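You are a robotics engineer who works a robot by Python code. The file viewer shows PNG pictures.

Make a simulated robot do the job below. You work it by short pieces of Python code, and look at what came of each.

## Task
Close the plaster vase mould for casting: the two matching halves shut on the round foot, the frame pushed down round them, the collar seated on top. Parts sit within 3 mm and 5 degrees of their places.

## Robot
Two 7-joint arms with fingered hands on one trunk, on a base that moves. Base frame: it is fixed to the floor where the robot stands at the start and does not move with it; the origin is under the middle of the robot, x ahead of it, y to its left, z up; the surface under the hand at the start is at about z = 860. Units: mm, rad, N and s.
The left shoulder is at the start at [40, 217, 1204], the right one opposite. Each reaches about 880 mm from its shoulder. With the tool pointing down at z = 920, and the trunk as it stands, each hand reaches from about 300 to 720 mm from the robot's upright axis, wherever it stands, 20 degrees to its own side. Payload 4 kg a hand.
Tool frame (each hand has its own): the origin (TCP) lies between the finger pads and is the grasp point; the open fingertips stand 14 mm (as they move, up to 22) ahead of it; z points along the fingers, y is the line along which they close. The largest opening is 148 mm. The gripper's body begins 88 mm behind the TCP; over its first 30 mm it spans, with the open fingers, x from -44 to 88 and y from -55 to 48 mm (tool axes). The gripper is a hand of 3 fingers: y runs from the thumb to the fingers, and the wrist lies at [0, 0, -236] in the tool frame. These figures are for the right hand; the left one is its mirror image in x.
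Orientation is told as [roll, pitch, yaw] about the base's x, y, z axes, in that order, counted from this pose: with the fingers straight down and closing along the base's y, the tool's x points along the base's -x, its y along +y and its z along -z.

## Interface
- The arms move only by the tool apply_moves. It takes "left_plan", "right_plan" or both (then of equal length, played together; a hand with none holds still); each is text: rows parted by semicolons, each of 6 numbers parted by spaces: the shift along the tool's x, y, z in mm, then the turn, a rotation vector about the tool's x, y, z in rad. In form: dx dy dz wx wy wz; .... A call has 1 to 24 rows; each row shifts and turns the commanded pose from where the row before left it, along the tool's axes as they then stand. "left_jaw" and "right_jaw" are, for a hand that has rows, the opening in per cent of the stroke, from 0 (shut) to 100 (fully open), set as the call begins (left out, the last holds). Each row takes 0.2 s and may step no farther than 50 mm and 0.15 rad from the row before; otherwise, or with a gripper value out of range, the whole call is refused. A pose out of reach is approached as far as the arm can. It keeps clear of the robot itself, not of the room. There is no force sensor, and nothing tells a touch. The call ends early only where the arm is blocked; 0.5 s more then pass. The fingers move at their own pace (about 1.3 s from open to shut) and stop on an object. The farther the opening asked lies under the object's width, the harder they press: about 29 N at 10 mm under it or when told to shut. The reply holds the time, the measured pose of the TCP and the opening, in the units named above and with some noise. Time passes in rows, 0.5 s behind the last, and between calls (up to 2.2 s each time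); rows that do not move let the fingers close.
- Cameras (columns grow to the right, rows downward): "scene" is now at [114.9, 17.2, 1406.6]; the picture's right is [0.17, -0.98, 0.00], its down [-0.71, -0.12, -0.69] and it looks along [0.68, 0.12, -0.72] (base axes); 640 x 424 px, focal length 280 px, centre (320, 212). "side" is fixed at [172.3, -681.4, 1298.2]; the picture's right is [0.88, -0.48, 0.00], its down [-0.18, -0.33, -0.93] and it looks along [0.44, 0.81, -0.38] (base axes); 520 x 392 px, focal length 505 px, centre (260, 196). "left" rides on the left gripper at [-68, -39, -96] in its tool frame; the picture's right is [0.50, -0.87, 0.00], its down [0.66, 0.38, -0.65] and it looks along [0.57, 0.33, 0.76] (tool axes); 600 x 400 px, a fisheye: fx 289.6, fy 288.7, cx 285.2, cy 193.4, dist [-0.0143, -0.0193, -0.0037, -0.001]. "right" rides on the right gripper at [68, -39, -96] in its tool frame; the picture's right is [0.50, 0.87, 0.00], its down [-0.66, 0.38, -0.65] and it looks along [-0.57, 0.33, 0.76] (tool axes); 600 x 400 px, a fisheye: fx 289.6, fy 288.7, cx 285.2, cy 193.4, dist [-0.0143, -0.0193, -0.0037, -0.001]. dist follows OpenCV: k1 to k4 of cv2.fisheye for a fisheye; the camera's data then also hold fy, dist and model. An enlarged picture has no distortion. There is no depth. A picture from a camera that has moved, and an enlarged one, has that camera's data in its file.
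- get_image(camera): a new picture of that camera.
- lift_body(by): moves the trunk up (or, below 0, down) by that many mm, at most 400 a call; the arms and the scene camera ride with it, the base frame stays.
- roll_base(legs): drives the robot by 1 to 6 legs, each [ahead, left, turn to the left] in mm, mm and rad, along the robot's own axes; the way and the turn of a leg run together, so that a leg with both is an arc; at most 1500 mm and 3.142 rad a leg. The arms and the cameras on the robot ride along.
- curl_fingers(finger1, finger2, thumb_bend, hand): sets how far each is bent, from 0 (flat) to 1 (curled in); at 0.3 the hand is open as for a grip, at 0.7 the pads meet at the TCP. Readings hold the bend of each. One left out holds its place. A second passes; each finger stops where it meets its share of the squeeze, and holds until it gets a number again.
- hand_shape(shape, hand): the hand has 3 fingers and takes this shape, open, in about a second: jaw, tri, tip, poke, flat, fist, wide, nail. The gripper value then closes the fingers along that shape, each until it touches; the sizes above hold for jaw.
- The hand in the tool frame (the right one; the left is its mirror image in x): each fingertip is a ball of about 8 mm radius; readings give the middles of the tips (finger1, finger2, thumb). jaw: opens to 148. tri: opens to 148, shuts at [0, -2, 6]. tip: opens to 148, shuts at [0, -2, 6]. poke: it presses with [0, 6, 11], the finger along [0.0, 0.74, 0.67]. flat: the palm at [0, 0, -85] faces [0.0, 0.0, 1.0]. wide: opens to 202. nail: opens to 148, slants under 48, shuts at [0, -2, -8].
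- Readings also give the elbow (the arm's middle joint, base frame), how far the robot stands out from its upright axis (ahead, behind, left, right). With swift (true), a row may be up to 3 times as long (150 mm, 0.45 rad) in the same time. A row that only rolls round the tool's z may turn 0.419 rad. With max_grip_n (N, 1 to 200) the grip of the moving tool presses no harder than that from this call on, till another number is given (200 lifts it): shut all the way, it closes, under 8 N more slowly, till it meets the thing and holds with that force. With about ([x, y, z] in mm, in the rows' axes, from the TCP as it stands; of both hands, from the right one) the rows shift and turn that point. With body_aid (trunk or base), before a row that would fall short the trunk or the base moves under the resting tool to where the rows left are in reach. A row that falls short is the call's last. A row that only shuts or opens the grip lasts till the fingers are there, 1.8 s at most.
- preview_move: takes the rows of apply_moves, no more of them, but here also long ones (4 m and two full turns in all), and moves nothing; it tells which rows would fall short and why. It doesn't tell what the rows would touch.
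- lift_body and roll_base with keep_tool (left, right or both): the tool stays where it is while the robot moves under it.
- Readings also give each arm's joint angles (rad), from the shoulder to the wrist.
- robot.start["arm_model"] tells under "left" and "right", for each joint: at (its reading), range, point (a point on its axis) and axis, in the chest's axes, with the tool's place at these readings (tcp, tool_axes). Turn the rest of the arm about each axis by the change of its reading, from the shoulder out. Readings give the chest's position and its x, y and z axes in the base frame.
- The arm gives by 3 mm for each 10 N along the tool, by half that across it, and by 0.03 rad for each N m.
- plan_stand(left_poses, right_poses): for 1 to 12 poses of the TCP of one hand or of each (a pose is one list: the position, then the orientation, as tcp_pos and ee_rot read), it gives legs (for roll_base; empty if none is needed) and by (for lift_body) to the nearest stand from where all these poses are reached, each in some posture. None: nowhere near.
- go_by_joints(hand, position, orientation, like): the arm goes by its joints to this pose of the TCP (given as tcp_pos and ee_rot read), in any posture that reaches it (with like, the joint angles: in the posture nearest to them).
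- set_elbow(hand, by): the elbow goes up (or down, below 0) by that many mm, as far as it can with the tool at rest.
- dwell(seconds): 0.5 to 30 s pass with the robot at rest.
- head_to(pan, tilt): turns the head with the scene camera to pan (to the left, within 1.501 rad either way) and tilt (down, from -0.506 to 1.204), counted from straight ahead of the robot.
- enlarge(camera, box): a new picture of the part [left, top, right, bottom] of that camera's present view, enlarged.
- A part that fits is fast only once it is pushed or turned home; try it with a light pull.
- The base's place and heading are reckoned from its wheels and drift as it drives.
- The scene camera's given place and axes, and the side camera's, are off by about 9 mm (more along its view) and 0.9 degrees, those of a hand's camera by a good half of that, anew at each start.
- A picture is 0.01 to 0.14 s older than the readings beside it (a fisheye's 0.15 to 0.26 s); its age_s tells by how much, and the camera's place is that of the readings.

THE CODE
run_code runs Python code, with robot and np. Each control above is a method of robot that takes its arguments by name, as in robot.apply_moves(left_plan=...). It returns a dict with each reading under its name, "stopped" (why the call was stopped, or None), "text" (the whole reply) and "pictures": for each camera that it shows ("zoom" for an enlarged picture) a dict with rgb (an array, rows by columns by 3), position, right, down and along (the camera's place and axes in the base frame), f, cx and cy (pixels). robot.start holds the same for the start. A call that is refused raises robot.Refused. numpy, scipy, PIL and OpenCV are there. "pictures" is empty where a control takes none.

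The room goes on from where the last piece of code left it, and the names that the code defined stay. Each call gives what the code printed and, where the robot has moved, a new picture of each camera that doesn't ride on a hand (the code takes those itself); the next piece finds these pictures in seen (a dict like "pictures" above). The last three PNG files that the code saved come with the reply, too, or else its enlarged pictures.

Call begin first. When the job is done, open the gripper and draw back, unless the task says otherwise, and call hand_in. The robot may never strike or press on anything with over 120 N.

Request:
begin()

```text
The code runs in /workdir/runs/start0.
time_s: 0.0
left_tcp_pos: [528.6, 378.6, 1096.4]
left_ee_rot: [0.0, 0.0, -0.002]
left_grip_width: 148.0
left_shape: jaw
left_bend: [0.3, 0.3, 0.3]
left_fingertips: [[-70.0, 41.3, 6.0], [71.2, 41.6, 6.0], [0.2, -81.9, 6.5]]
left_joint angles: [1.876, 0.923, -1.634, 1.449, -2.194, 2.21, -1.817]
left_elbow: [272.2, 490.3, 1274.8]
right_tcp_pos: [446.3, -74.0, 1179.2]
right_ee_rot: [0.001, 0.003, 0.002]
right_grip_width: 148.0
right_shape: jaw
right_bend: [0.3, 0.3, 0.3]
right_fingertips: [[71.2, 41.3, 5.2], [-71.2, 40.4, 5.7], [-0.1, -81.3, 6.5]]
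right_joint angles: [1.977, 0.401, -1.447, 1.695, -1.962, 2.246, 2.129]
right_elbow: [357.9, -331.2, 1344.0]
trunk travel left (down, up): [-375.0, 131.0]
robot x, y, heading: [-0.7, 1.7, 0.002]
stands out: [622.0, 276.0, 558.0, 395.0]
chest position: [4.9, 1.5, 1204.0]
chest axes: [[1.0, 0.0, -0.0046], [0.0, 1.0, -0.0012], [0.0046, 0.0012, 1.0]]
head pan, tilt: [0.175, 0.798]
at 0 s; pictures: scene, side
```

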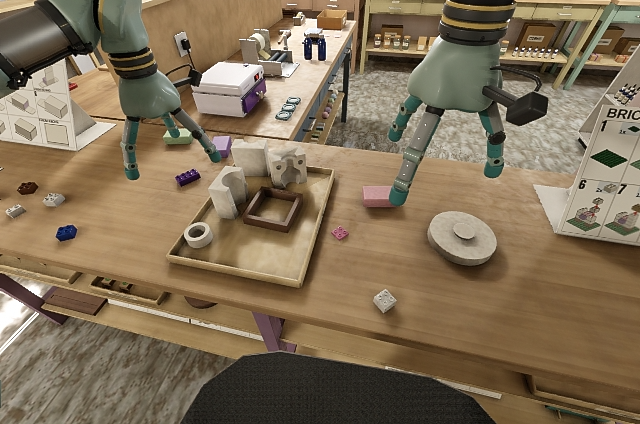

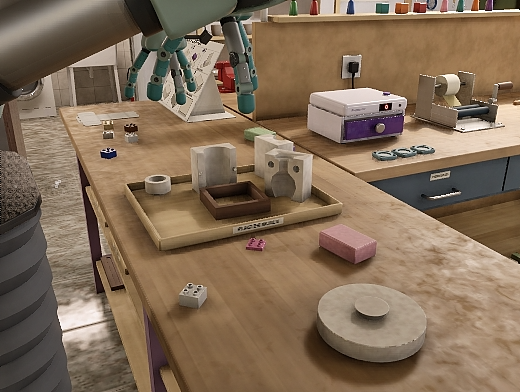

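```python
from PIL import Image
import cv2
def save(p,name):
    Image.fromarray(p['rgb']).save(name)
r=robot.enlarge(camera='scene',box=[160,125,345,295]); save(r['pictures']['zoom'],'a.png'); print(r['text'])
r=robot.enlarge(camera='side',box=[120,120,350,260]); save(r['pictures']['zoom'],'b.png')
r=robot.enlarge(camera='side',box=[300,265,440,375]); save(r['pictures']['zoom'],'c.png')
print({k:v for k,v in r['pictures']['zoom'].items() if k!='rgb'}, r['pictures']['zoom']['rgb'].shape)
print(robot.start.keys())
print(robot.start['arm_model'])
```

```text
2.49 times; it has an f, cx and cy of its own
{'position': array([ 172.3, -681.4, 1298.2]), 'right': array([ 0.8772, -0.4802,  0.    ]), 'down': array([-0.1815, -0.3315, -0.9258]), 'along': array([ 0.4446,  0.8121, -0.3779]), 'f': 1799.2, 'cx': -132.0, 'cy': -245.9, 'age_s': 0.099} (392, 520, 3)
dict_keys(['stopped', 'text', 'time_s', 'left_tcp_pos', 'left_ee_rot', 'left_grip_width', 'left_shape', 'left_bend', 'left_fingertips', 'left_joint angles', 'left_elbow', 'right_tcp_pos', 'right_ee_rot', 'right_grip_width', 'right_shape', 'right_bend', 'right_fingertips', 'right_joint angles', 'right_elbow', 'trunk travel left (down, up)', 'robot x, y, heading', 'stands out', 'chest position', 'chest axes', 'head pan, tilt', 'pictures', 'arm_model'])
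{'left': {'at': [1.87605, 0.92241, -1.6331, 1.44915, -2.19353, 2.21028, -1.81619], 'range': [[-1.15192, 2.96706], [-0.40143, 2.56563], [-2.56563, 2.56563], [0.03491, 2.51327], [-2.86234, 2.86234], [-2.86234, 2.86234], [-3.00197, 3.00197]], 'point': [[34.4, 145.0, 1.2], [34.4, 215.2, 1.2], [97.4, 302.5, 21.5], [267.8, 488.1, 74.3], [356.9, 469.4, 97.3], [515.6, 374.7, 135.8], [516.1, 374.7, 80.8]], 'axis': [[0.0, -1.0, -0.0012], [-0.3049, -0.0011, 0.9524], [-0.5751, -0.7969, -0.1851], [0.2572, 0.0387, -0.9656], [-0.8406, 0.5018, -0.2038], [-0.2151, 0.8393, 0.4993], [-0.0084, -0.0012, 1.0]], 'slides': [False, False, False, False, False, False, False], 'tcp': [517.6, 374.9, -99.9], 'tool_axes': [[-1.0, -0.0006, -0.0084], [-0.0006, 1.0, 0.0012], [0.0084, 0.0012, -1.0]]}, 'right': {'at': [1.97746, 0.40195, -1.44705, 1.69489, -1.96227, 2.24537, 2.12895], 'range': [[-1.15192, 2.96706], [-0.40143, 2.56563], [-2.56563, 2.56563], [0.03491, 2.51327], [-2.86234, 2.86234], [-2.86234, 2.86234], [-3.00197, 3.00197]], 'point': [[34.4, -147.8, 0.8], [34.4, -218.0, 0.7], [126.8, -260.9, 41.0], [351.7, -333.5, 143.1], [395.8, -257.0, 174.7], [433.5, -76.7, 216.6], [433.9, -76.6, 161.6]], 'axis': [[0.0, -1.0, -0.0012], [0.3998, 0.0011, -0.9166], [0.8436, -0.3916, 0.3675], [-0.441, -0.1147, 0.8901], [0.1996, 0.9544, 0.2218], [-0.4548, 0.7358, -0.5018], [0.0073, 0.0023, -1.0]], 'slides': [False, False, False, False, False, False, False], 'tcp': [435.2, -76.1, -19.0], 'tool_axes': [[-1.0, 0.0002, -0.0073], [0.0002, 1.0, 0.0023], [0.0073, 0.0023, -1.0]]}}
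at 0 s; pictures: a.png, b.png, c.png
```

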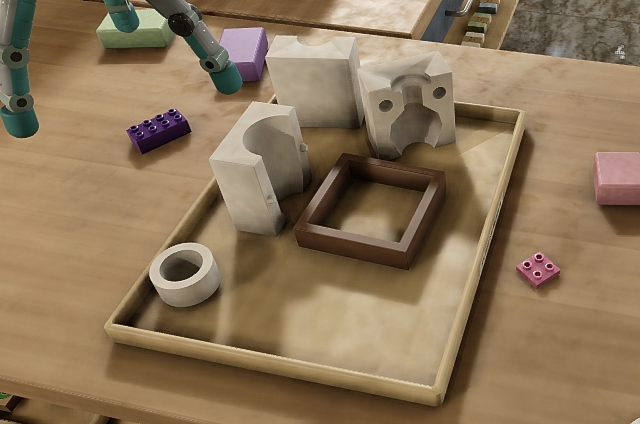

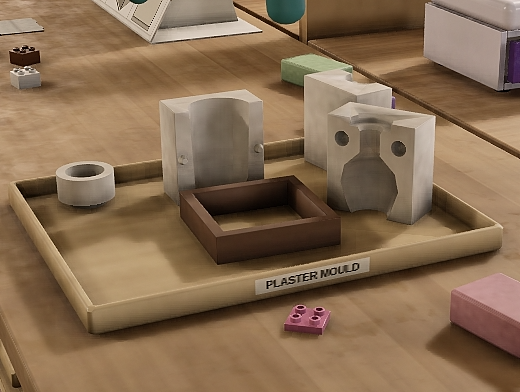

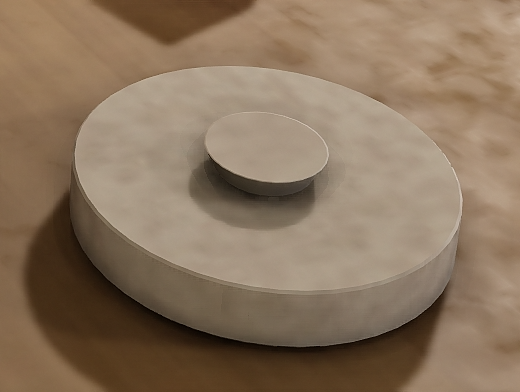

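```python
r=robot.enlarge(camera='side',box=[235,125,325,210]); save(r['pictures']['zoom'],'a.png')
r=robot.get_image(camera='left'); save(r['pictures']['left'],'b.png'); print({k:v for k,v in r['pictures']['left'].items() if k!='rgb'})
r=robot.get_image(camera='right'); save(r['pictures']['right'],'c.png'); print({k:v for k,v in r['pictures']['right'].items() if k!='rgb'})
```

```text
{'position': array([ 595.7,  338.6, 1192.2]), 'right': array([-0.4994, -0.8664,  0.0015]), 'down': array([-0.6553,  0.3788,  0.6536]), 'along': array([-0.5669,  0.3254, -0.7568]), 'f': 289.6, 'cx': 285.2, 'cy': 193.4, 'fy': 288.7, 'dist': array([-0.0143, -0.0193, -0.0037, -0.001 ]), 'model': 'fisheye', 'age_s': 0.176}
{'position': array([ 377.5, -113.5, 1275.8]), 'right': array([-0.4998,  0.8661,  0.0014]), 'down': array([0.657 , 0.3781, 0.6523]), 'along': array([ 0.5645,  0.327 , -0.758 ]), 'f': 289.6, 'cx': 285.2, 'cy': 193.4, 'fy': 288.7, 'dist': array([-0.0143, -0.0193, -0.0037, -0.001 ]), 'model': 'fisheye', 'age_s': 0.24}
at 0 s; pictures: a.png, b.png, c.png
```

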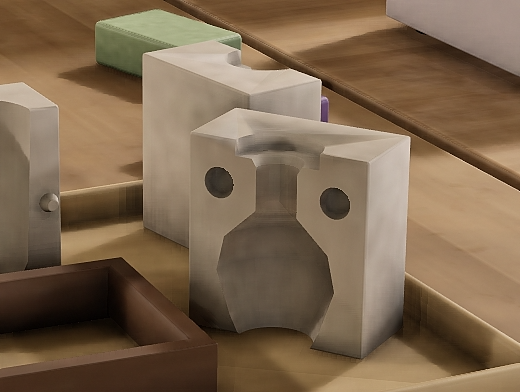

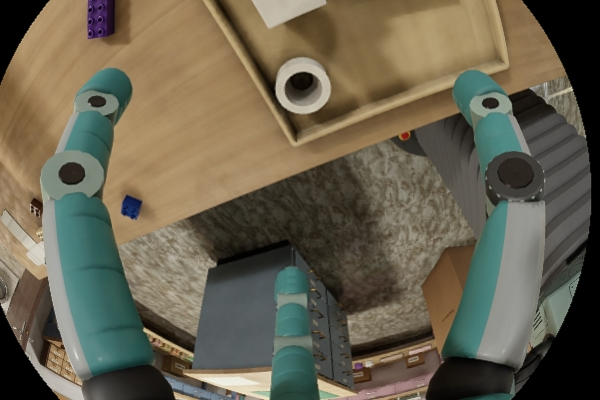

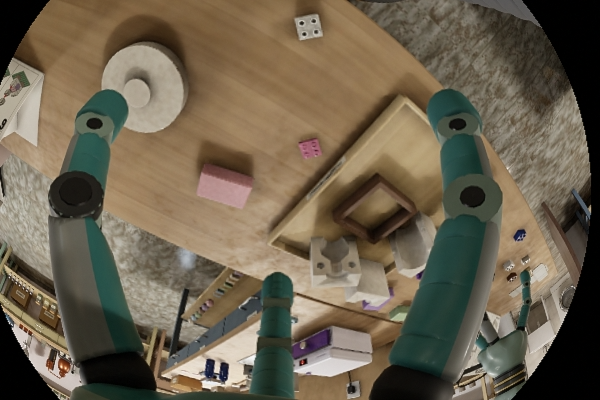

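```python
from scipy.spatial.transform import Rotation as Rot
from scipy.optimize import least_squares
np.set_printoptions(precision=2,suppress=True,linewidth=160)
R0=np.diag([-1.,1,-1])
def rpy2R(r): return Rot.from_euler('xyz',r).as_matrix()@R0
def R2rpy(R): return Rot.from_matrix(R@R0.T).as_euler('xyz')
def camR(p):
    M=np.array([p['right'],p['down'],p['along']],float).T
    u,s,vt=np.linalg.svd(M); return u@vt
def ray(p,uv):
    u,v=uv
    if p.get('model')=='fisheye':
        K=np.array([[p['f'],0,p['cx']],[0,p['fy'],p['cy']],[0,0,1.]])
        x,y=cv2.fisheye.undistortPoints(np.array([[[u,v]]],float),K,np.array(p['dist'],float))[0,0]
    else: x,y=(u-p['cx'])/p['f'],(v-p['cy'])/p.get('fy',p['f'])
    d=camR(p)@np.array([x,y,1.]); return np.array(p['position'],float),d/np.linalg.norm(d)
def onz(p,uv,z):
    o,d=ray(p,uv); return o+d*(z-o[2])/d[2]
def proj(p,X):
    X=np.atleast_2d(X); c=(X-np.array(p['position']))@camR(p)
    if p.get('model')=='fisheye':
        r=np.hypot(c[:,0],c[:,1]); th=np.arctan2(r,c[:,2]); k=p['dist']
        td=th*(1+k[0]*th**2+k[1]*th**4+k[2]*th**6+k[3]*th**8)
        return np.c_[p['cx']+p['f']*td*c[:,0]/r,p['cy']+p['fy']*td*c[:,1]/r]
    return np.c_[p['cx']+p['f']*c[:,0]/c[:,2],p['cy']+p.get('fy',p['f'])*c[:,1]/c[:,2]]
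def tri(*obs):
    A=np.zeros((3,3));b=np.zeros(3);rs=[ray(p,uv) for p,uv in obs]
    for o,d in rs:
        M=np.eye(3)-np.outer(d,d);A+=M;b+=M@o
    X=np.linalg.solve(A,b)
    return X,[round(float(np.linalg.norm(np.cross(X-o,d))),1) for o,d in rs]
Z={}
def zoom(cam,box,name):
    r=robot.enlarge(camera=cam,box=[int(round(b)) for b in box]); p=r['pictures']['zoom']; Z[name]=p; save(p,name+'.png'); return p
zoom('scene',[200,130,320,235],'s1'); zoom('side',[180,130,320,235],'d1'); zoom('scene',[420,200,510,275],'s2')
for k in Z: print(k,Z[k]['rgb'].shape,Z[k]['f'])
```

```text
s1 (424, 640, 3) 1132.1
d1 (392, 520, 3) 1875.2
s2 (424, 640, 3) 1585.0
at 0 s; pictures: s1.png, d1.png, s2.png
```

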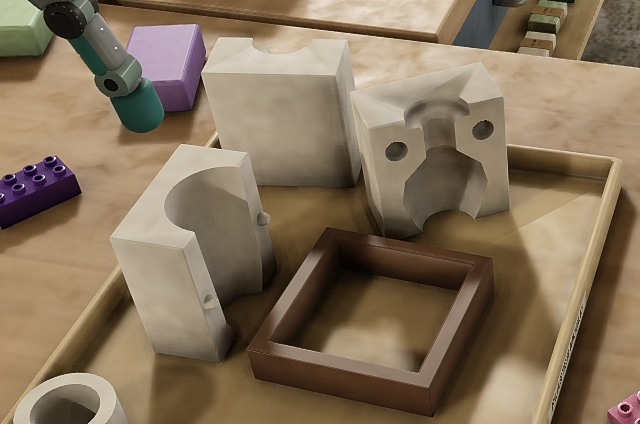

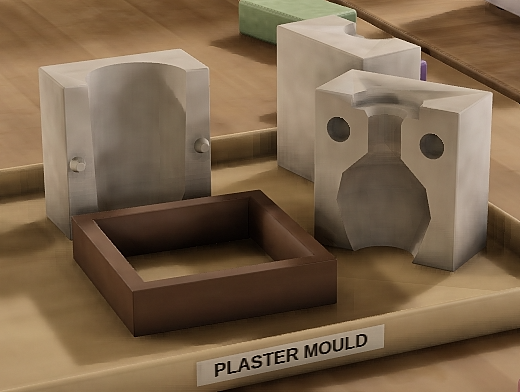

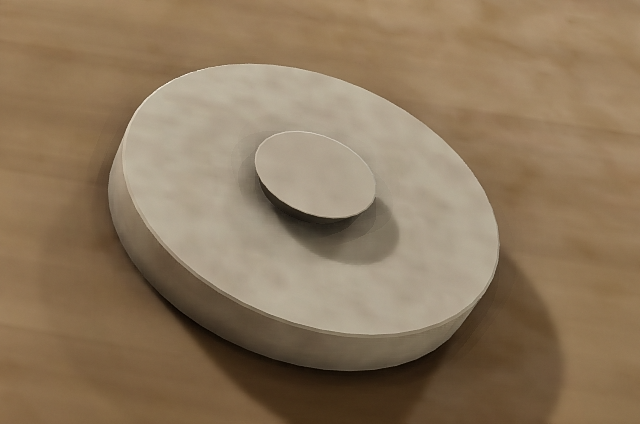

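```python
s1,d1,s2=Z['s1'],Z['d1'],Z['s2']
pts={'C top FL':((368,126),(315,90)),'C top FR':((503,96),(459,113)),'C top BR':((482,62),(493,92)),'C top BL':((351,92),(353,69)),'C bot FR':((510,209),(453,271)),
'C sockL':((396,151),(338,128)),'C sockR':((483,129),(432,146)),
'B top a':((202,71),(277,24)),'B top b':((219,38),(336,15)),'B top c':((348,40),(421,45)),'B top d':((336,74),(361,57)),
'A top FL':((194,233),(50,72)),'A top FR':((248,152),(209,68)),'A top BR':((181,144),(181,49)),'A top BL':((110,238),(38,68)),
'F 1':((247,346),(72,216)),'F 2':((327,227),(261,189)),'F 3':((493,258),(337,261)),'F 4':((430,388),(132,291)),'F4 bot':((432,416),(135,337))}
P={}
for k,(a,b) in pts.items():
    X,e=tri((s1,a),(d1,b));P[k]=X;print(k,X,e)
c=zoom('side',[300,265,440,375],'d2')
print('boss',tri((s2,(315,175)),(c,(267,147))))
for uv in [(122,150),(499,245),(250,64),(380,335)]: print(onz(s2,uv,880))
```

```text
C top FL [694.78 248.75 964.43] [1.7, 1.7]
C top FR [743.78 168.66 964.96] [1.2, 1.2]
C top BR [782.76 192.01 964.8 ] [0.8, 0.8]
C top BL [733.52 272.24 964.15] [0.1, 0.1]
C bot FR [742.   166.68 867.92] [1.0, 1.0]
C sockL [701.26 233.75 942.92] [0.4, 0.4]
C sockR [734.57 181.58 942.69] [1.3, 1.3]
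B top a [738.98 381.56 965.18] [0.1, 0.1]
B top b [787.7  389.18 962.25] [1.2, 1.2]
B top c [796.01 293.86 964.85] [0.4, 0.4]
B top d [748.6  287.53 966.24] [0.7, 0.7]
A top FL [551.74 305.34 983.01] [3.9, 3.9]
A top FR [657.3  317.01 964.1 ] [0.2, 0.2]
A top BR [659.95 363.69 963.32] [0.5, 0.5]
A top BL [564.76 367.28 963.9 ] [0.1, 0.1]
F 1 [553.97 292.94 894.47] [0.8, 0.8]
F 2 [673.29 280.44 893.45] [0.2, 0.2]
F 3 [659.68 160.31 893.46] [1.4, 1.4]
F 4 [539.16 172.15 895.38] [1.0, 1.0]
F4 bot [540.63 173.7  867.15] [1.0, 1.0]
boss (array([ 590.31, -242.78,  898.8 ]), [3.7, 3.7])
[ 613.43 -172.87  880.  ]
[ 586.61 -322.69  880.  ]
[ 678.1  -236.24  880.  ]
[ 530.84 -264.57  880.  ]
at 0 s; pictures: d2.png
```

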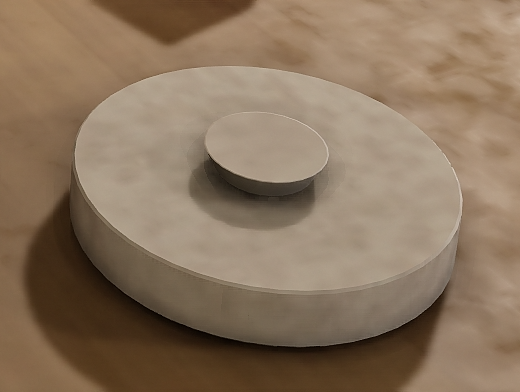

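```python
S=dict(robot.start)
def upd(r):
    for k,v in r.items():
        if k not in('pictures',): S[k]=v
    if r.get('stopped'): print('STOPPED',r['stopped'])
    return r
for j in [80,60,40,20,0,100]:
    r=upd(robot.apply_moves(right_plan='0 0 0 0 0 0',right_jaw=j))
    print(j,r['right_grip_width'],r['right_bend'],r['right_fingertips'])
print(r['text'])
for sh in ['tri','tip','nail','wide']:
    r=upd(robot.hand_shape(shape=sh,hand='right'));print(sh,r['right_grip_width'],r['right_bend'],r['right_fingertips'])
    for j in [60,30]:
        r=upd(robot.apply_moves(right_plan='0 0 0 0 0 0',right_jaw=j))
        print(j,r['right_grip_width'],r['right_bend'],r['right_fingertips'])
r=upd(robot.hand_shape(shape='jaw',hand='right'))
```

```text
80 115.4 [0.38, 0.38, 0.39] [[58.2, 33.3, 6.0], [-58.3, 33.6, 6.0], [0.5, -66.4, 5.9]]
60 88.7 [0.46, 0.46, 0.46] [[45.2, 25.5, 6.0], [-44.5, 26.4, 5.4], [0.2, -52.2, 6.6]]
40 55.7 [0.56, 0.56, 0.55] [[30.3, 17.3, 5.6], [-29.6, 16.5, 5.1], [-0.2, -36.2, 6.3]]
20 27.6 [0.68, 0.68, 0.63] [[12.9, 6.4, 2.0], [-12.3, 7.4, 1.9], [-0.4, -16.7, 3.7]]
0 0.0 [0.71, 0.71, 0.7] [[5.3, 4.0, 5.0], [-5.6, 4.0, 5.4], [-0.4, -4.4, 4.9]]
100 147.8 [0.3, 0.3, 0.3] [[70.5, 41.1, 6.6], [-70.6, 41.1, 6.3], [-0.5, -81.8, 5.4]]
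time_s: 8.2
left_tcp_pos: [528.1, 378.5, 1096.7]
left_ee_rot: [0.0, 0.001, -0.002]
left_grip_width: 148.0
left_shape: jaw
left_bend: [0.3, 0.3, 0.3]
left_fingertips: [[-70.0, 41.3, 6.0], [71.2, 41.6, 6.0], [0.2, -81.9, 6.5]]
left_joint angles: [1.876, 0.923, -1.634, 1.449, -2.192, 2.211, -1.817]
left_elbow: [272.2, 490.3, 1274.8]
right_tcp_pos: [444.5, -75.5, 1180.5]
right_ee_rot: [-0.001, 0.005, 0.002]
right_grip_width: 147.8
right_shape: jaw
right_bend: [0.3, 0.3, 0.3]
right_fingertips: [[70.5, 41.1, 6.6], [-70.6, 41.1, 6.3], [-0.5, -81.8, 5.4]]
right_joint angles: [1.979, 0.405, -1.447, 1.7, -1.96, 2.248, 2.129]
right_elbow: [357.2, -332.8, 1347.2]
right joints allow a turn about the tool's z of: [1.222, -5.061]
trunk travel left (down, up): [-375.0, 131.0]
robot x, y, heading: [-0.7, 1.7, 0.002]
stands out: [622.0, 276.0, 558.0, 396.0]
chest position: [4.9, 1.5, 1204.0]
chest axes: [[1.0, 0.0, -0.0046], [0.0, 1.0, -0.0012], [0.0046, 0.0012, 1.0]]
head pan, tilt: [0.175, 0.798]
tri 147.8 [0.3, 0.3, 0.3] [[70.5, 41.1, 6.6], [-70.6, 41.1, 6.3], [-0.5, -81.8, 5.4]]
60 88.8 [0.46, 0.46, 0.46] [[45.3, 25.7, 5.7], [-45.2, 26.6, 5.5], [-0.4, -53.7, 5.3]]
30 43.5 [0.58, 0.58, 0.58] [[25.1, 15.0, 5.3], [-24.9, 14.9, 5.6], [0.2, -29.2, 6.7]]
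tip 141.0 [0.31, 0.31, 0.32] [[69.9, 40.0, 6.1], [-70.4, 40.0, 7.1], [-0.2, -80.9, 7.0]]
60 88.3 [0.47, 0.47, 0.46] [[45.5, 25.8, 5.7], [-44.9, 26.8, 6.7], [-0.8, -52.6, 6.0]]
30 42.4 [0.62, 0.62, 0.59] [[20.7, 12.5, 3.9], [-20.8, 12.0, 4.3], [0.0, -26.1, 4.8]]
nail 140.6 [0.31, 0.31, 0.32] [[70.4, 40.3, 6.0], [-70.5, 40.6, 5.8], [-0.2, -80.6, 6.9]]
60 89.1 [0.46, 0.46, 0.46] [[45.5, 26.1, 5.6], [-45.2, 25.9, 5.5], [0.3, -53.6, 5.7]]
30 44.4 [0.64, 0.64, 0.51] [[22.5, 13.6, -8.9], [-22.5, 13.9, -9.0], [-0.5, -30.7, -8.3]]
wide 198.5 [0.06, 0.06, 0.0] [[94.5, 54.0, -11.8], [-93.8, 54.1, -10.6], [0.1, -106.1, -11.4]]
60 117.9 [0.39, 0.39, 0.38] [[57.2, 33.9, 5.1], [-57.3, 33.7, 6.1], [-0.2, -67.8, 6.1]]
30 54.0 [0.59, 0.59, 0.55] [[25.3, 14.5, 4.1], [-24.4, 15.1, 4.2], [-0.2, -34.8, 5.2]]
at 27 s; pictures: scene, side
```

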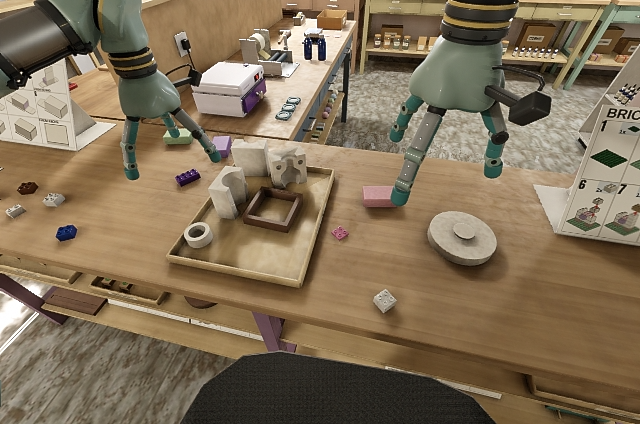

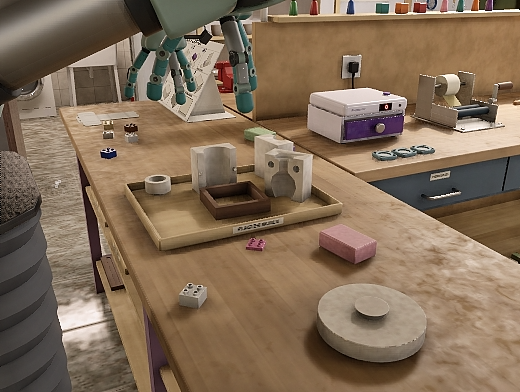

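```python
sc=seen['scene']
for uv in [(0,255),(150,282),(400,334),(639,387)]: print(onz(sc,uv,860))
print(robot.plan_stand(left_poses=[[768,338,950,0,0,0],[738,220,950,0,0,0.5]])['text'])
print(robot.plan_stand(right_poses=[[768,338,950,0,0,0],[738,220,950,0,0,0.5]])['text'])
print(robot.plan_stand(right_poses=[[595,-245,950,0,0,0]],left_poses=[[595,-245,950,0,0,0]])['text'])
r=upd(robot.head_to(pan=0.9,tilt=1.2)); save(r['pictures']['scene'],'a.png')
r=upd(robot.head_to(pan=-0.9,tilt=1.2)); save(r['pictures']['scene'],'b.png')
r=upd(robot.head_to(pan=0.175,tilt=0.8))
zoom('left',[300,100,580,330],'c')
```

```text
[364.51 827.38 860.  ]
[360.83 437.07 860.  ]
[342.23 -97.95 860.  ]
[ 322.91 -494.16  860.  ]
legs: [[75.0, 75.0, 0.0], [0.0, 0.0, -1.047]]
by: 0.0
legs: [[75.0, 225.0, 0.0], [0.0, 0.0, 1.047]]
by: 0.0
legs: [[75.0, -150.0, 0.0], [0.0, 0.0, -0.262]]
by: 0.0
Traceback (most recent call last):
  File "code6", line 7, in <module>
    r=upd(robot.head_to(pan=0.9,tilt=1.2)); save(r['pictures']['scene'],'a.png')
                                                 ~~~~~~~~~~~~~^^^^^^^^^
KeyError: 'scene'
at 28 s; pictures: scene, side
```

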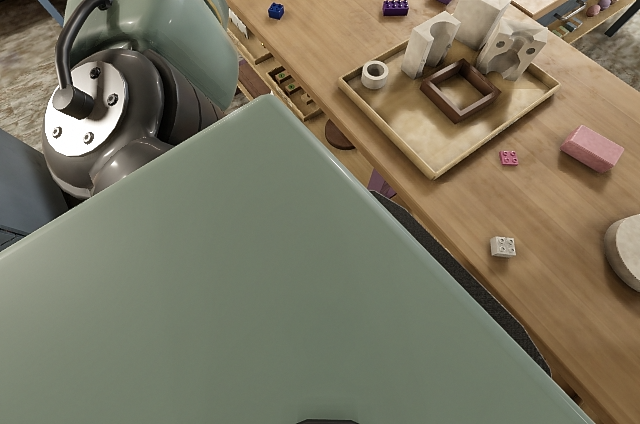

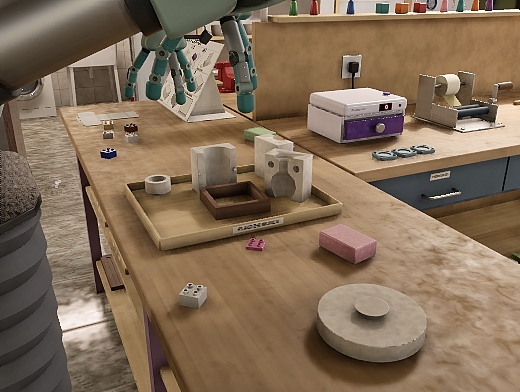

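```python
r=upd(robot.head_to(pan=0.175,tilt=0.8))
def pose(h): return np.array(S[h+'_tcp_pos'],float),rpy2R(S[h+'_ee_rot'])
CMD={h:pose(h) for h in('left','right')}
def rows_between(p0,Ra,p1,Rb,step=40,rstep=0.13,n=None):
    rv=Rot.from_matrix(Ra.T@Rb).as_rotvec()
    if n is None: n=max(1,int(np.ceil(max(np.linalg.norm(p1-p0)/step,np.linalg.norm(rv)/rstep))))
    rows=[];Rc=Ra.copy()
    for i in range(n):
        d=Rc.T@((p1-p0)/n); rows.append(np.r_[d,rv/n]); Rc=Rc@Rot.from_rotvec(rv/n).as_matrix()
    return rows
def fmt(rows): return '; '.join(' '.join('%.3f'%v if i<3 else '%.5f'%v for i,v in enumerate(r)) for r in rows)
def prev(h,*wps):
    p,R=pose(h);rows=[]
    for q,rp in wps:
        q=np.array(q,float);Rq=rpy2R(rp) if np.shape(rp)==(3,) else rp
        rows+=rows_between(p,R,q,Rq,n=1);p,R=q,Rq
    return robot.preview_move(**{h+'_plan':fmt(rows)})['text']
for q in [[738,220,1000],[768,338,1000],[768,338,940]]:
    print(q,prev('left',(q,[0,0,0])))
for q in [[738,220,1000],[595,-245,950]]:
    print(q,prev('right',(q,[0,0,0])))
zoom('left',[300,60,590,330],'c')
```

```text
[738, 220, 1000] left hand would fall short: row 1 (row 1: the arm is stretched; short by 74.0 mm and 0.0 rad; no clear posture reaches the last pose from here; it does with the base 100.0 mm ahead and 0.0 to the left; it does with the tool turned by [0.0, -0.524, 0.0] rad about the base axes; with body_aid the robot looks for a place from which the rows are in reach)
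left fingertips at the last pose, as now bent (base frame): [[808.0, 260.0, 996.0], [666.0, 259.0, 996.0], [737.0, 136.0, 996.0]]
[768, 338, 1000] left hand would fall short: row 1 (row 1: the arm is stretched; short by 108.0 mm and 0.0 rad; no clear posture reaches the last pose from here; it does with the base 200.0 mm ahead and 0.0 to the left; with body_aid the robot looks for a place from which the rows are in reach)
left fingertips at the last pose, as now bent (base frame): [[837.0, 378.0, 996.0], [696.0, 377.0, 996.0], [767.0, 254.0, 996.0]]
[768, 338, 940] left hand would fall short: row 1 (row 1: the arm is stretched; short by 115.0 mm and 0.0 rad; no clear posture reaches the last pose from here; it does with the base 200.0 mm ahead and 0.0 to the left; with body_aid the robot looks for a place from which the rows are in reach)
left fingertips at the last pose, as now bent (base frame): [[838.0, 378.0, 936.0], [696.0, 377.0, 936.0], [767.0, 254.0, 936.0]]
[738, 220, 1000] right hand would fall short: row 1 (row 1: joint 2 at its end (1 is at the shoulder); short by 212.0 mm and 0.0 rad; no clear posture reaches the last pose from here; it does with the base 300.0 mm ahead and 0.0 to the left; with body_aid the robot looks for a place from which the rows are in reach)
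right fingertips at the last pose, as now bent (base frame): [[669.0, 262.0, 996.0], [811.0, 261.0, 997.0], [740.0, 138.0, 996.0]]
[595, -245, 950] every row is in reach
right fingertips at the last pose, as now bent (base frame): [[525.0, -203.0, 944.0], [667.0, -203.0, 945.0], [596.0, -326.0, 945.0]]
at 30 s; pictures: scene, side, c.png
```

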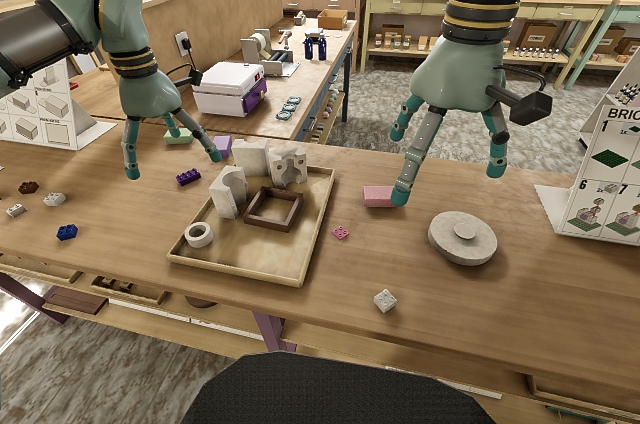

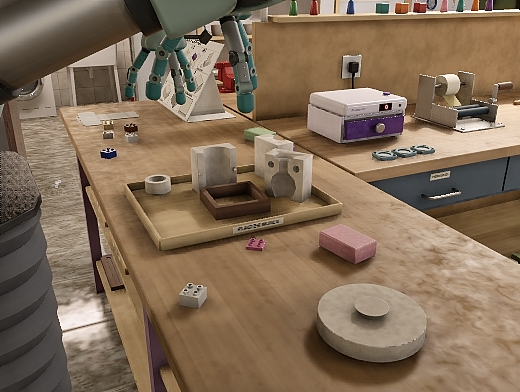

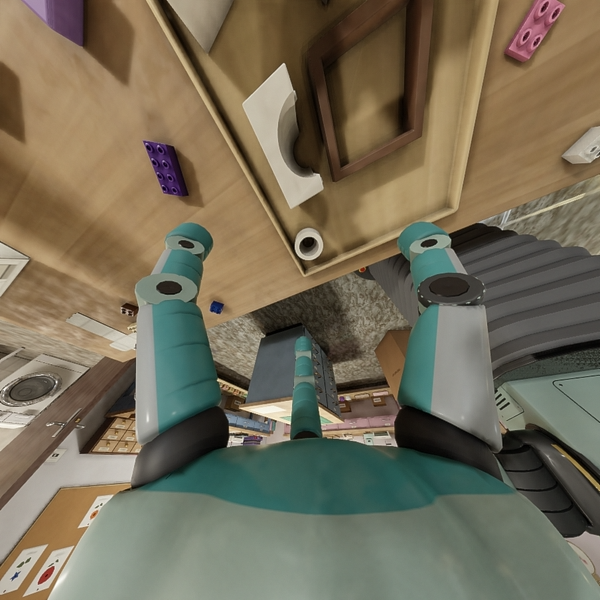

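```python
def asR(rp): return rpy2R(rp) if np.shape(rp)==(3,) else np.array(rp)
def play(h,rows,**kw):
    r=None
    for i in range(0,len(rows),24):
        r=upd(robot.apply_moves(**{h+'_plan':fmt(rows[i:i+24])},**kw))
        if r.get('stopped'): break
    return r
def go(h,q,rp=None,step=35,rstep=0.12,fix=0,jaw=None,quiet=False,**kw):
    q=np.array(q,float);p,R=pose(h);Rq=R if rp is None else asR(rp)
    if jaw is not None: kw[h+'_jaw']=jaw
    r=play(h,rows_between(p,R,q,Rq,step,rstep),**kw)
    for i in range(fix):
        if r.get('stopped'): break
        p,R=pose(h)
        if np.linalg.norm(p-q)<0.6 and Rot.from_matrix(R.T@Rq).magnitude()<0.004: break
        if np.linalg.norm(p-q)>15: break
        r=play(h,rows_between(p,R,q,Rq,step,rstep))
    p,R=pose(h)
    if not quiet: print(h,'at',p,np.round(S[h+'_ee_rot'],3).tolist(),'err',p-q,'w',S[h+'_grip_width'])
    return r
def rel(h,d,step=10,**kw):
    p,R=pose(h);d=np.array(d,float)
    r=play(h,rows_between(p,R,p+d,R,step),**kw)
    p1,_=pose(h);print(h,'moved',p1-p,'asked',d,'at',p1,np.round(S[h+'_ee_rot'],3).tolist())
    return r
def pic(cam,name=None):
    r=robot.get_image(camera=cam);p=r['pictures'][cam]
    if name: Z[name]=p;save(p,name+'.png')
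    return p
print(prev('left',([350,520,1096],[0,0,0.4]),([290,540,1096],[0,0,0.9])))
print(S['text'])
```

```text
every row is in reach
left fingertips at the last pose, as now bent (base frame): [[300.0, 618.0, 1092.0], [212.0, 507.0, 1092.0], [352.0, 486.0, 1092.0]]
time_s: 29.5
left_tcp_pos: [528.1, 378.5, 1096.7]
left_ee_rot: [0.0, 0.001, -0.002]
left_grip_width: 148.0
left_shape: jaw
left_bend: [0.3, 0.3, 0.3]
left_fingertips: [[-70.0, 41.3, 6.0], [71.2, 41.6, 6.0], [0.2, -81.9, 6.5]]
left_joint angles: [1.876, 0.923, -1.634, 1.449, -2.192, 2.211, -1.817]
left_elbow: [272.2, 490.3, 1274.8]
right_tcp_pos: [444.5, -75.4, 1180.5]
right_ee_rot: [-0.001, 0.005, 0.002]
right_grip_width: 146.1
right_shape: jaw
right_bend: [0.3, 0.3, 0.31]
right_fingertips: [[71.2, 40.8, 6.0], [-71.2, 41.3, 6.0], [-0.4, -82.5, 6.5]]
right_joint angles: [1.979, 0.405, -1.447, 1.7, -1.96, 2.248, 2.129]
right_elbow: [357.2, -332.8, 1347.2]
trunk travel left (down, up): [-375.0, 131.0]
robot x, y, heading: [-0.7, 1.7, 0.002]
stands out: [622.0, 276.0, 559.0, 396.0]
chest position: [4.9, 1.5, 1204.0]
chest axes: [[1.0, 0.0, -0.0046], [0.0, 1.0, -0.0012], [0.0046, 0.0012, 1.0]]
head pan, tilt: [0.176, 0.799]
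at 30 s; pictures: scene, side
```

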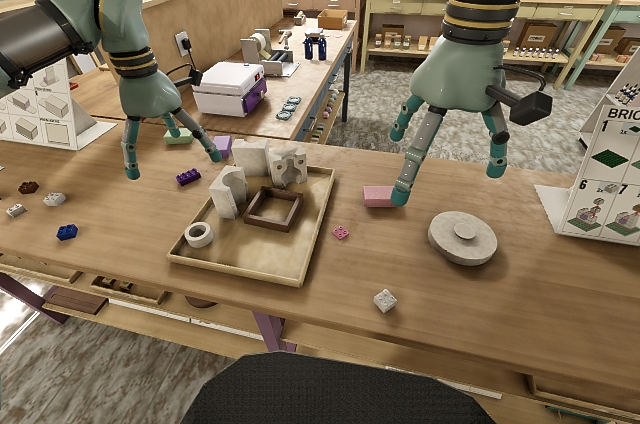

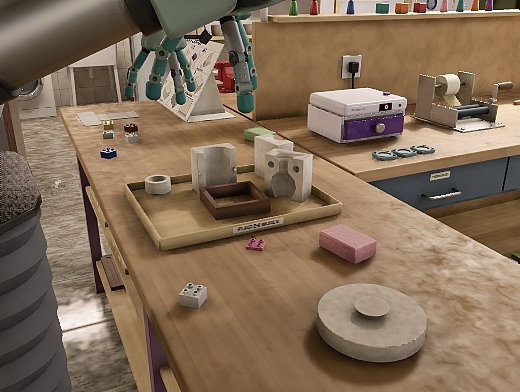

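```python
go('left',[350,520,1096],[0,0,0.4]); go('left',[250,540,1096],[0,0,1.2])
p=pic('left','a'); print(S['left_joint angles'],S['left_elbow'])
print([l for l in S['text'].split('\n') if 'allow' in l])
```

```text
left at [ 349.   517.9 1096.2] [0.003, 0.002, 0.402] err [-1.  -2.1  0.2] w 148.0
left at [ 248.1  540.8 1097. ] [-0.007, 0.0, 1.198] err [-1.9  0.8  1. ] w 148.0
[2.037, 1.759, -1.508, 2.019, -2.733, 2.887, -1.396] [1.2, 582.3, 1196.8]
["left joints allow a turn about the tool's z of: [1.92, -4.363]"]
at 34 s; pictures: scene, side, a.png
```

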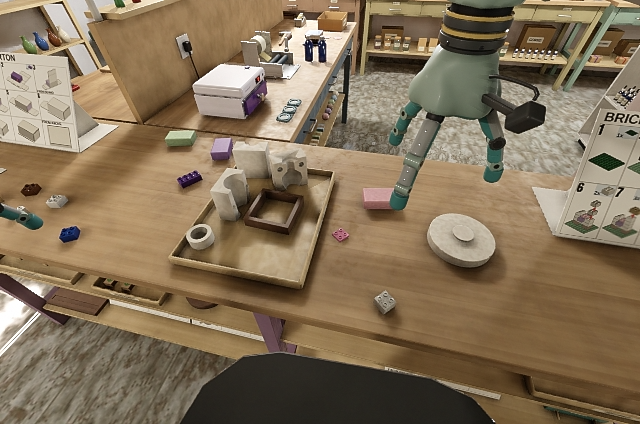

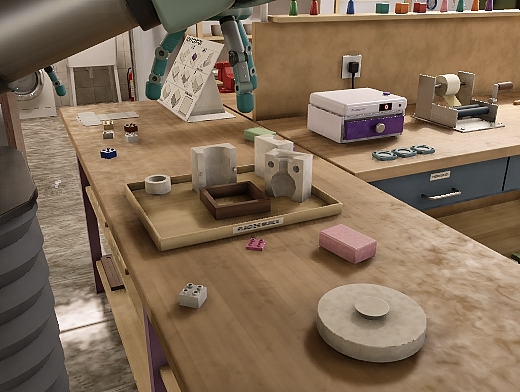

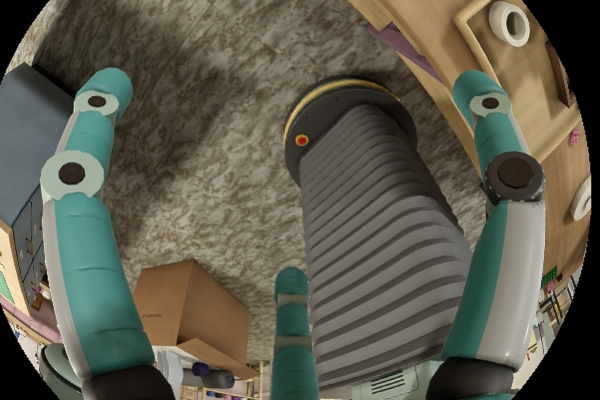

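```python
sc=seen['scene']
for z in (950,1000):
    print(z,[ (onz(sc,uv,z)[:2].round(),round(np.linalg.norm(onz(sc,uv,z)[:2]))) for uv in [(182,423),(208,380),(245,355),(290,353),(375,361),(435,378),(470,400),(492,423)]])
a=Z['a']
print('leg',[onz(a,uv,z) for uv,z in [((368,28),0),((368,28),100)]])
print('edge',[onz(a,uv,860) for uv in [(380,5),(440,70),(490,160)]])
print('base',[onz(a,uv,150) for uv in [(285,130),(330,80),(380,85),(415,120)]])
zoom('left',[270,5,460,170],'b')
```

```text
950 [(array([137., 209.]), 250), (array([191., 198.]), 275), (array([233., 157.]), 280), (array([248.,  89.]), 263), (array([259., -41.]), 262), (array([ 251., -129.]), 283), (array([ 232., -175.]), 290), (array([ 210., -198.]), 289)]
1000 [(array([135., 189.]), 232), (array([182., 178.]), 255), (array([220., 142.]), 261), (array([233.,  81.]), 247), (array([243., -35.]), 246), (array([ 237., -113.]), 262), (array([ 219., -154.]), 268), (array([ 199., -175.]), 265)]
leg [array([416.97, 235.01,   0.  ]), array([408.  , 264.75, 100.  ])]
edge [array([371.37, 500.37, 860.  ]), array([373.33, 384.68, 860.  ]), array([360.07, 185.57, 860.  ])]
base [array([-119.85,  238.59,  150.  ]), array([155.81, 243.89, 150.  ]), array([274.  ,  84.05, 150.  ]), array([ 278.39, -149.21,  150.  ])]
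at 34 s; pictures: b.png
```

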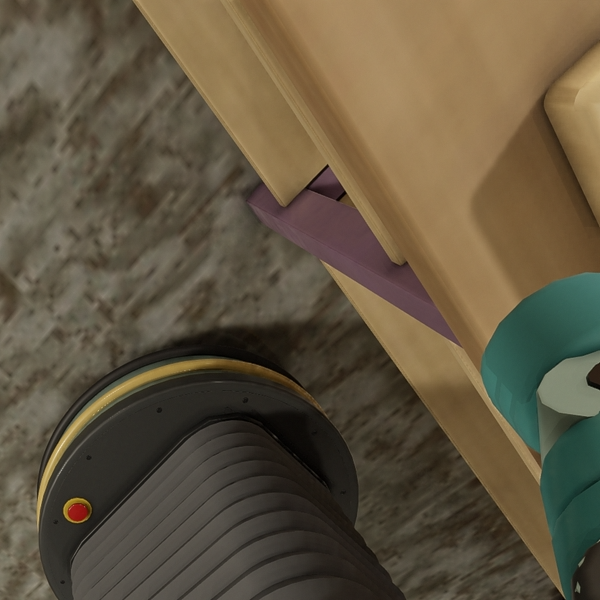

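```python
go('left',[250,500,1130],[0,0,1.2])
r=upd(robot.roll_base(legs=[[0,0,-0.58]])); print(r['robot x, y, heading'],r['stopped'])
r=upd(robot.roll_base(legs=[[45*np.cos(.58),45*np.sin(.58),0]])); print(r['text'])
r=upd(robot.head_to(pan=0.58,tilt=0.8))
```

```text
left at [ 249.9  498.7 1129.9] [0.0, 0.005, 1.208] err [-0.1 -1.3 -0.1] w 148.0
[1.7, -0.4, -0.596] None
time_s: 39.0
left_tcp_pos: [530.8, 272.1, 1130.9]
left_ee_rot: [0.0, 0.004, 0.609]
left_grip_width: 148.0
left_shape: jaw
left_bend: [0.3, 0.3, 0.3]
left_fingertips: [[-70.0, 41.3, 6.0], [71.2, 41.6, 6.0], [0.2, -81.9, 6.5]]
left_joint angles: [1.595, 1.695, -1.012, 2.096, -2.574, 2.887, -1.203]
left_elbow: [388.8, 471.1, 1230.1]
right_tcp_pos: [371.2, -310.9, 1181.5]
right_ee_rot: [0.0, 0.003, -0.595]
right_grip_width: 146.1
right_shape: jaw
right_bend: [0.3, 0.3, 0.31]
right_fingertips: [[71.2, 40.8, 6.0], [-71.2, 41.3, 6.0], [-0.4, -82.5, 6.5]]
right_joint angles: [1.962, 0.412, -1.445, 1.716, -1.967, 2.236, 2.143]
right_elbow: [154.0, -478.7, 1347.6]
trunk travel left (down, up): [-383.0, 123.0]
robot x, y, heading: [46.8, -1.1, -0.598]
stands out: [526.0, 276.0, 650.0, 397.0]
chest position: [49.4, -0.7, 1211.7]
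chest axes: [[0.8281, -0.5606, -0.0029], [0.5606, 0.8281, -0.0015], [0.0032, -0.0003, 1.0]]
head pan, tilt: [0.176, 0.799]
at 40 s; pictures: scene, side
```

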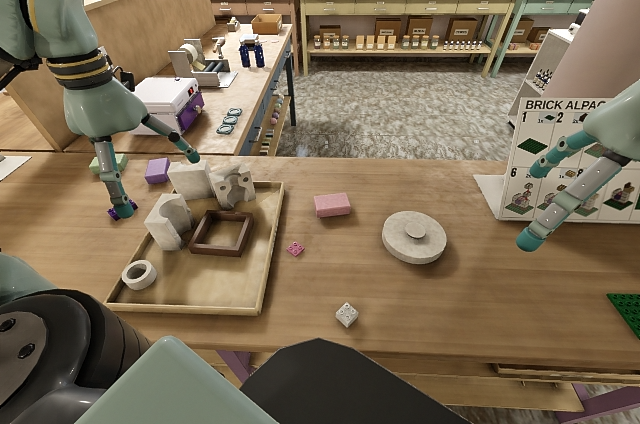

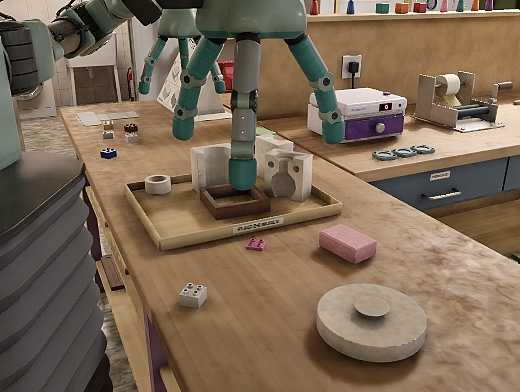

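```python
print({k:v for k,v in Z['b'].items() if k!='rgb'}); print({k:v for k,v in Z['a'].items() if k!='rgb'})
d2r=np.pi/180
print(prev('left',([650,240,1070],[0,0,1.4]),([758,232,1040],[0,0,121.5*d2r]),([758,232,945],[0,0,121.5*d2r]),([758,232,1040],[0,0,121.5*d2r]),([595,-200,1040],[0,0,121.5*d2r]),([595,-200,960],[0,0,121.5*d2r])))
print(prev('left',([650,240,1070],[0,0,2.4]),([745,335,1040],[0,0,276*d2r]),([745,335,945],[0,0,276*d2r])))
print(prev('left',([650,240,1070],[0,0,0]),([745,335,1040],[0,0,-84*d2r]),([745,335,945],[0,0,-84*d2r])))
print(prev('right',([595,-245,1040],[0,0,-0.6]),([595,-245,950],[0,0,-0.6])))
```

```text
{'position': array([ 310. ,  589.8, 1193. ]), 'right': array([ 0.62, -0.78,  0.01]), 'down': array([-0.6 , -0.47,  0.65]), 'along': array([-0.51, -0.41, -0.76]), 'f': 635.2, 'cx': 39.6, 'cy': 628.4, 'age_s': 0.201}
{'position': array([ 310. ,  589.8, 1193. ]), 'right': array([ 0.62, -0.78,  0.01]), 'down': array([-0.6 , -0.47,  0.65]), 'along': array([-0.51, -0.41, -0.76]), 'f': 289.6, 'cx': 285.2, 'cy': 193.4, 'fy': 288.7, 'dist': array([-0.01, -0.02, -0.  , -0.  ]), 'model': 'fisheye', 'age_s': 0.201}
every row is in reach
left fingertips at the last pose, as now bent (base frame): [[524.0, -160.0, 954.0], [598.0, -281.0, 955.0], [666.0, -157.0, 955.0]]
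every row is in reach
left fingertips at the last pose, as now bent (base frame): [[795.0, 269.0, 940.0], [780.0, 410.0, 940.0], [665.0, 327.0, 939.0]]
left hand would fall short: row 2, 3 (row 2: joint 7 at its end (1 is at the shoulder); short by 15.0 mm and 0.175 rad; another posture of the arm reaches the last pose; with body_aid the robot looks for a place from which the rows are in reach)
left fingertips at the last pose, as now bent (base frame): [[795.0, 269.0, 940.0], [780.0, 410.0, 940.0], [665.0, 327.0, 939.0]]
every row is in reach
right fingertips at the last pose, as now bent (base frame): [[560.0, -171.0, 945.0], [677.0, -251.0, 945.0], [549.0, -312.0, 945.0]]
at 40 s; pictures: scene, side
```

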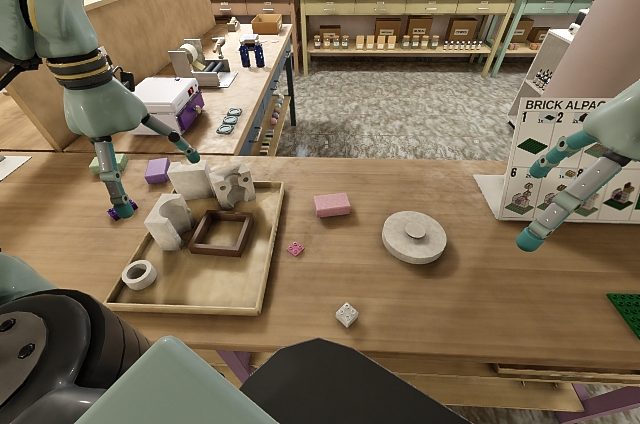

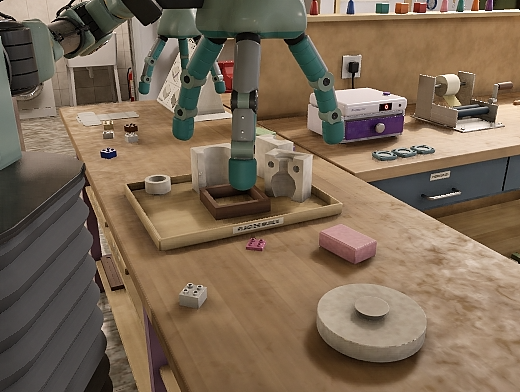

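```python
def look(cam,c,rad,name,show=True):
    p=pic(cam); c=np.array(c,float)
    o=np.array(p['position']); d=(c-o)/np.linalg.norm(c-o); R=camR(p)
    e1=np.cross(R[:,1],d);e1/=np.linalg.norm(e1);e2=np.cross(d,e1)
    uv=proj(p,[c+rad*e1,c-rad*e1,c+rad*e2,c-rad*e2])
    H,W=p['rgb'].shape[:2]
    box=[max(0,uv[:,0].min()),max(0,uv[:,1].min()),min(W,uv[:,0].max()),min(H,uv[:,1].max())]
    r=robot.enlarge(camera=cam,box=[int(round(b)) for b in box]); z=r['pictures']['zoom']; z['cam']=cam; z['full']=p
    if cam in('left','right'): z['tcp']=pose(cam)
    Z[name]=z
    if show: save(z,name+'.png')
    return z
def viewpose(c,yaw,z,off=52):
    a=yaw+150*d2r
    return [c[0]-off*np.cos(a),c[1]-off*np.sin(a),z]
fc=np.array([606,226,890.])
for i,y in enumerate([20,110,200]):
    go('left',viewpose(fc,y*d2r,1040),[0,0,y*d2r]); upd(robot.dwell(seconds=0.5))
    look('left',fc,95,'f%d'%i)
    print(S['left_joint angles'],S['left_elbow'])
```

```text
left at [ 656.9  218.4 1039.6] [0.0, 0.0, 0.352] err [-0.31  1.43 -0.4 ] w 148.0
[1.504, 1.452, -1.278, 1.761, -2.346, 2.246, -1.121] [461.2, 413.9, 1214.5]
left at [ 616.6  277.1 1041.3] [-0.002, 0.001, 1.919] err [ 1.57 -0.11  1.3 ] w 148.0
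[1.414, 1.646, -1.178, 1.878, -2.292, 2.241, 0.38] [409.7, 458.2, 1213.6]
left at [ 554.1  234.9 1039.4] [-0.001, 0.003, -2.796] err [-0.69 -0.13 -0.6 ] w 148.0
[1.443, 1.667, -1.176, 2.154, -2.217, 2.236, 2.218] [397.4, 462.1, 1210.5]
at 51 s; pictures: scene, side, f0.png, f1.png, f2.png
```

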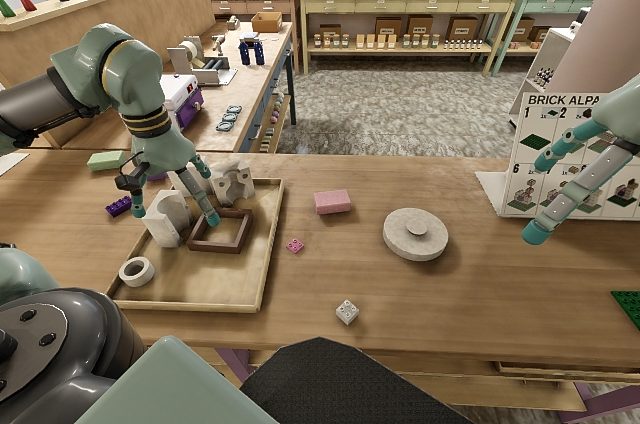

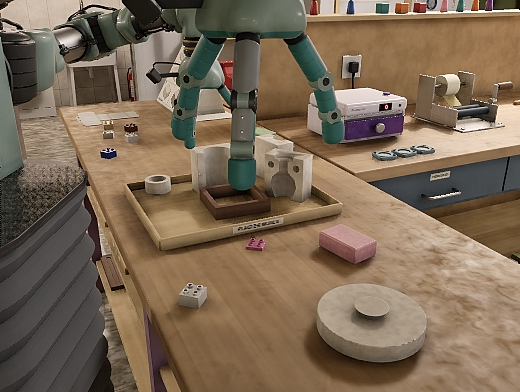

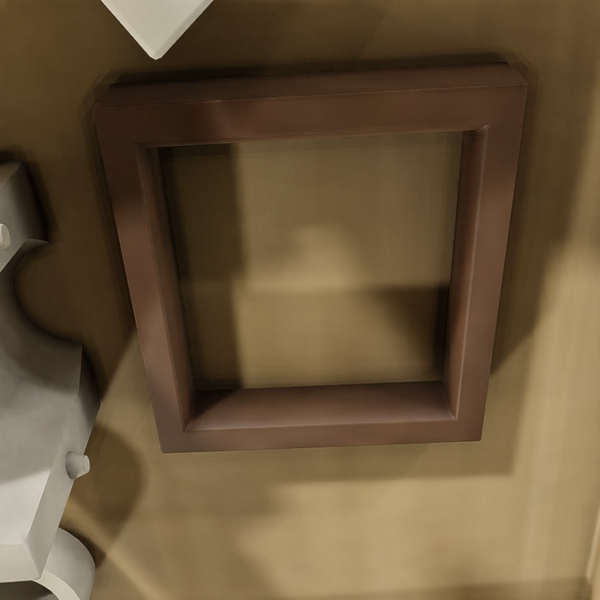

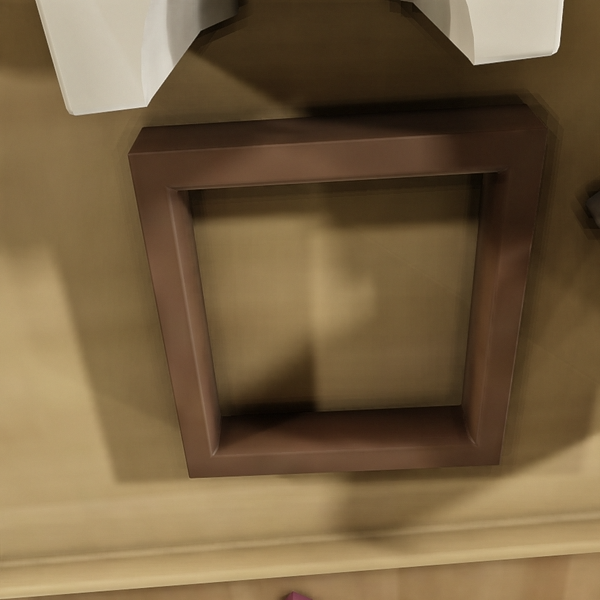

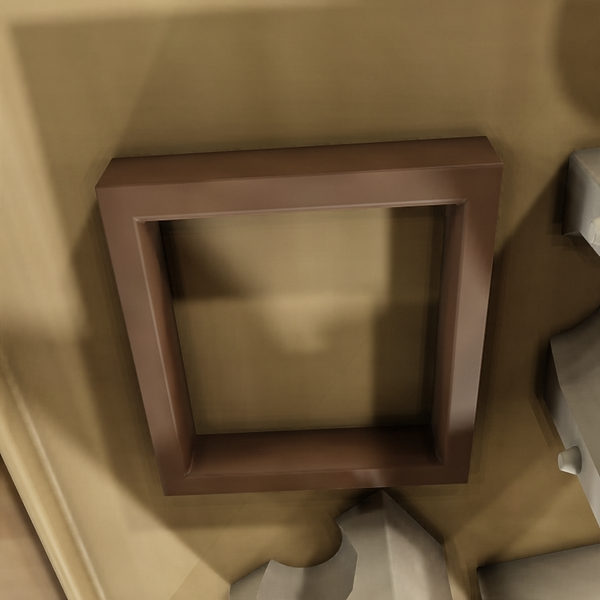

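```python
hc=np.array([750,275,940.])
go('left',[690,280,1075],[0,0,200*d2r]); upd(robot.dwell(seconds=0.5)); look('left',hc,115,'h0')
go('left',[750,290,1075],[0,0,121*d2r]); upd(robot.dwell(seconds=0.5)); look('left',[745,240,940],80,'h1')
print(prev('left',([790,320,1060],[0,0,20*d2r]),([790,330,1050],[0,0.3,20*d2r])))
print(prev('left',([780,320,1060],[0,0,20*d2r]),([780,320,1050],[0,0,20*d2r])))
```

```text
left at [ 689.7  279.6 1073.5] [0.003, 0.001, -2.788] err [-0.3 -0.4 -1.5] w 148.0
left at [ 751.   289.1 1076.8] [0.009, -0.001, 2.111] err [ 1.  -0.9  1.8] w 148.0
left hand would fall short: row 2 (row 2: the arm is stretched; short by 8.0 mm and 0.157 rad; no clear posture reaches the last pose from here; it does with the base 71.0 mm ahead and 71.0 to the left; it does with the tool turned by [0.175, -0.489, 0.0] rad about the base axes; with body_aid the robot looks for a place from which the rows are in reach)
left fingertips at the last pose, as now bent (base frame): [[837.0, 392.0, 1023.0], [710.0, 346.0, 1064.0], [815.0, 253.0, 1044.0]]
every row is in reach
left fingertips at the last pose, as now bent (base frame): [[832.0, 383.0, 1044.0], [698.0, 335.0, 1043.0], [807.0, 243.0, 1043.0]]
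at 56 s; pictures: scene, side, h0.png, h1.png
```

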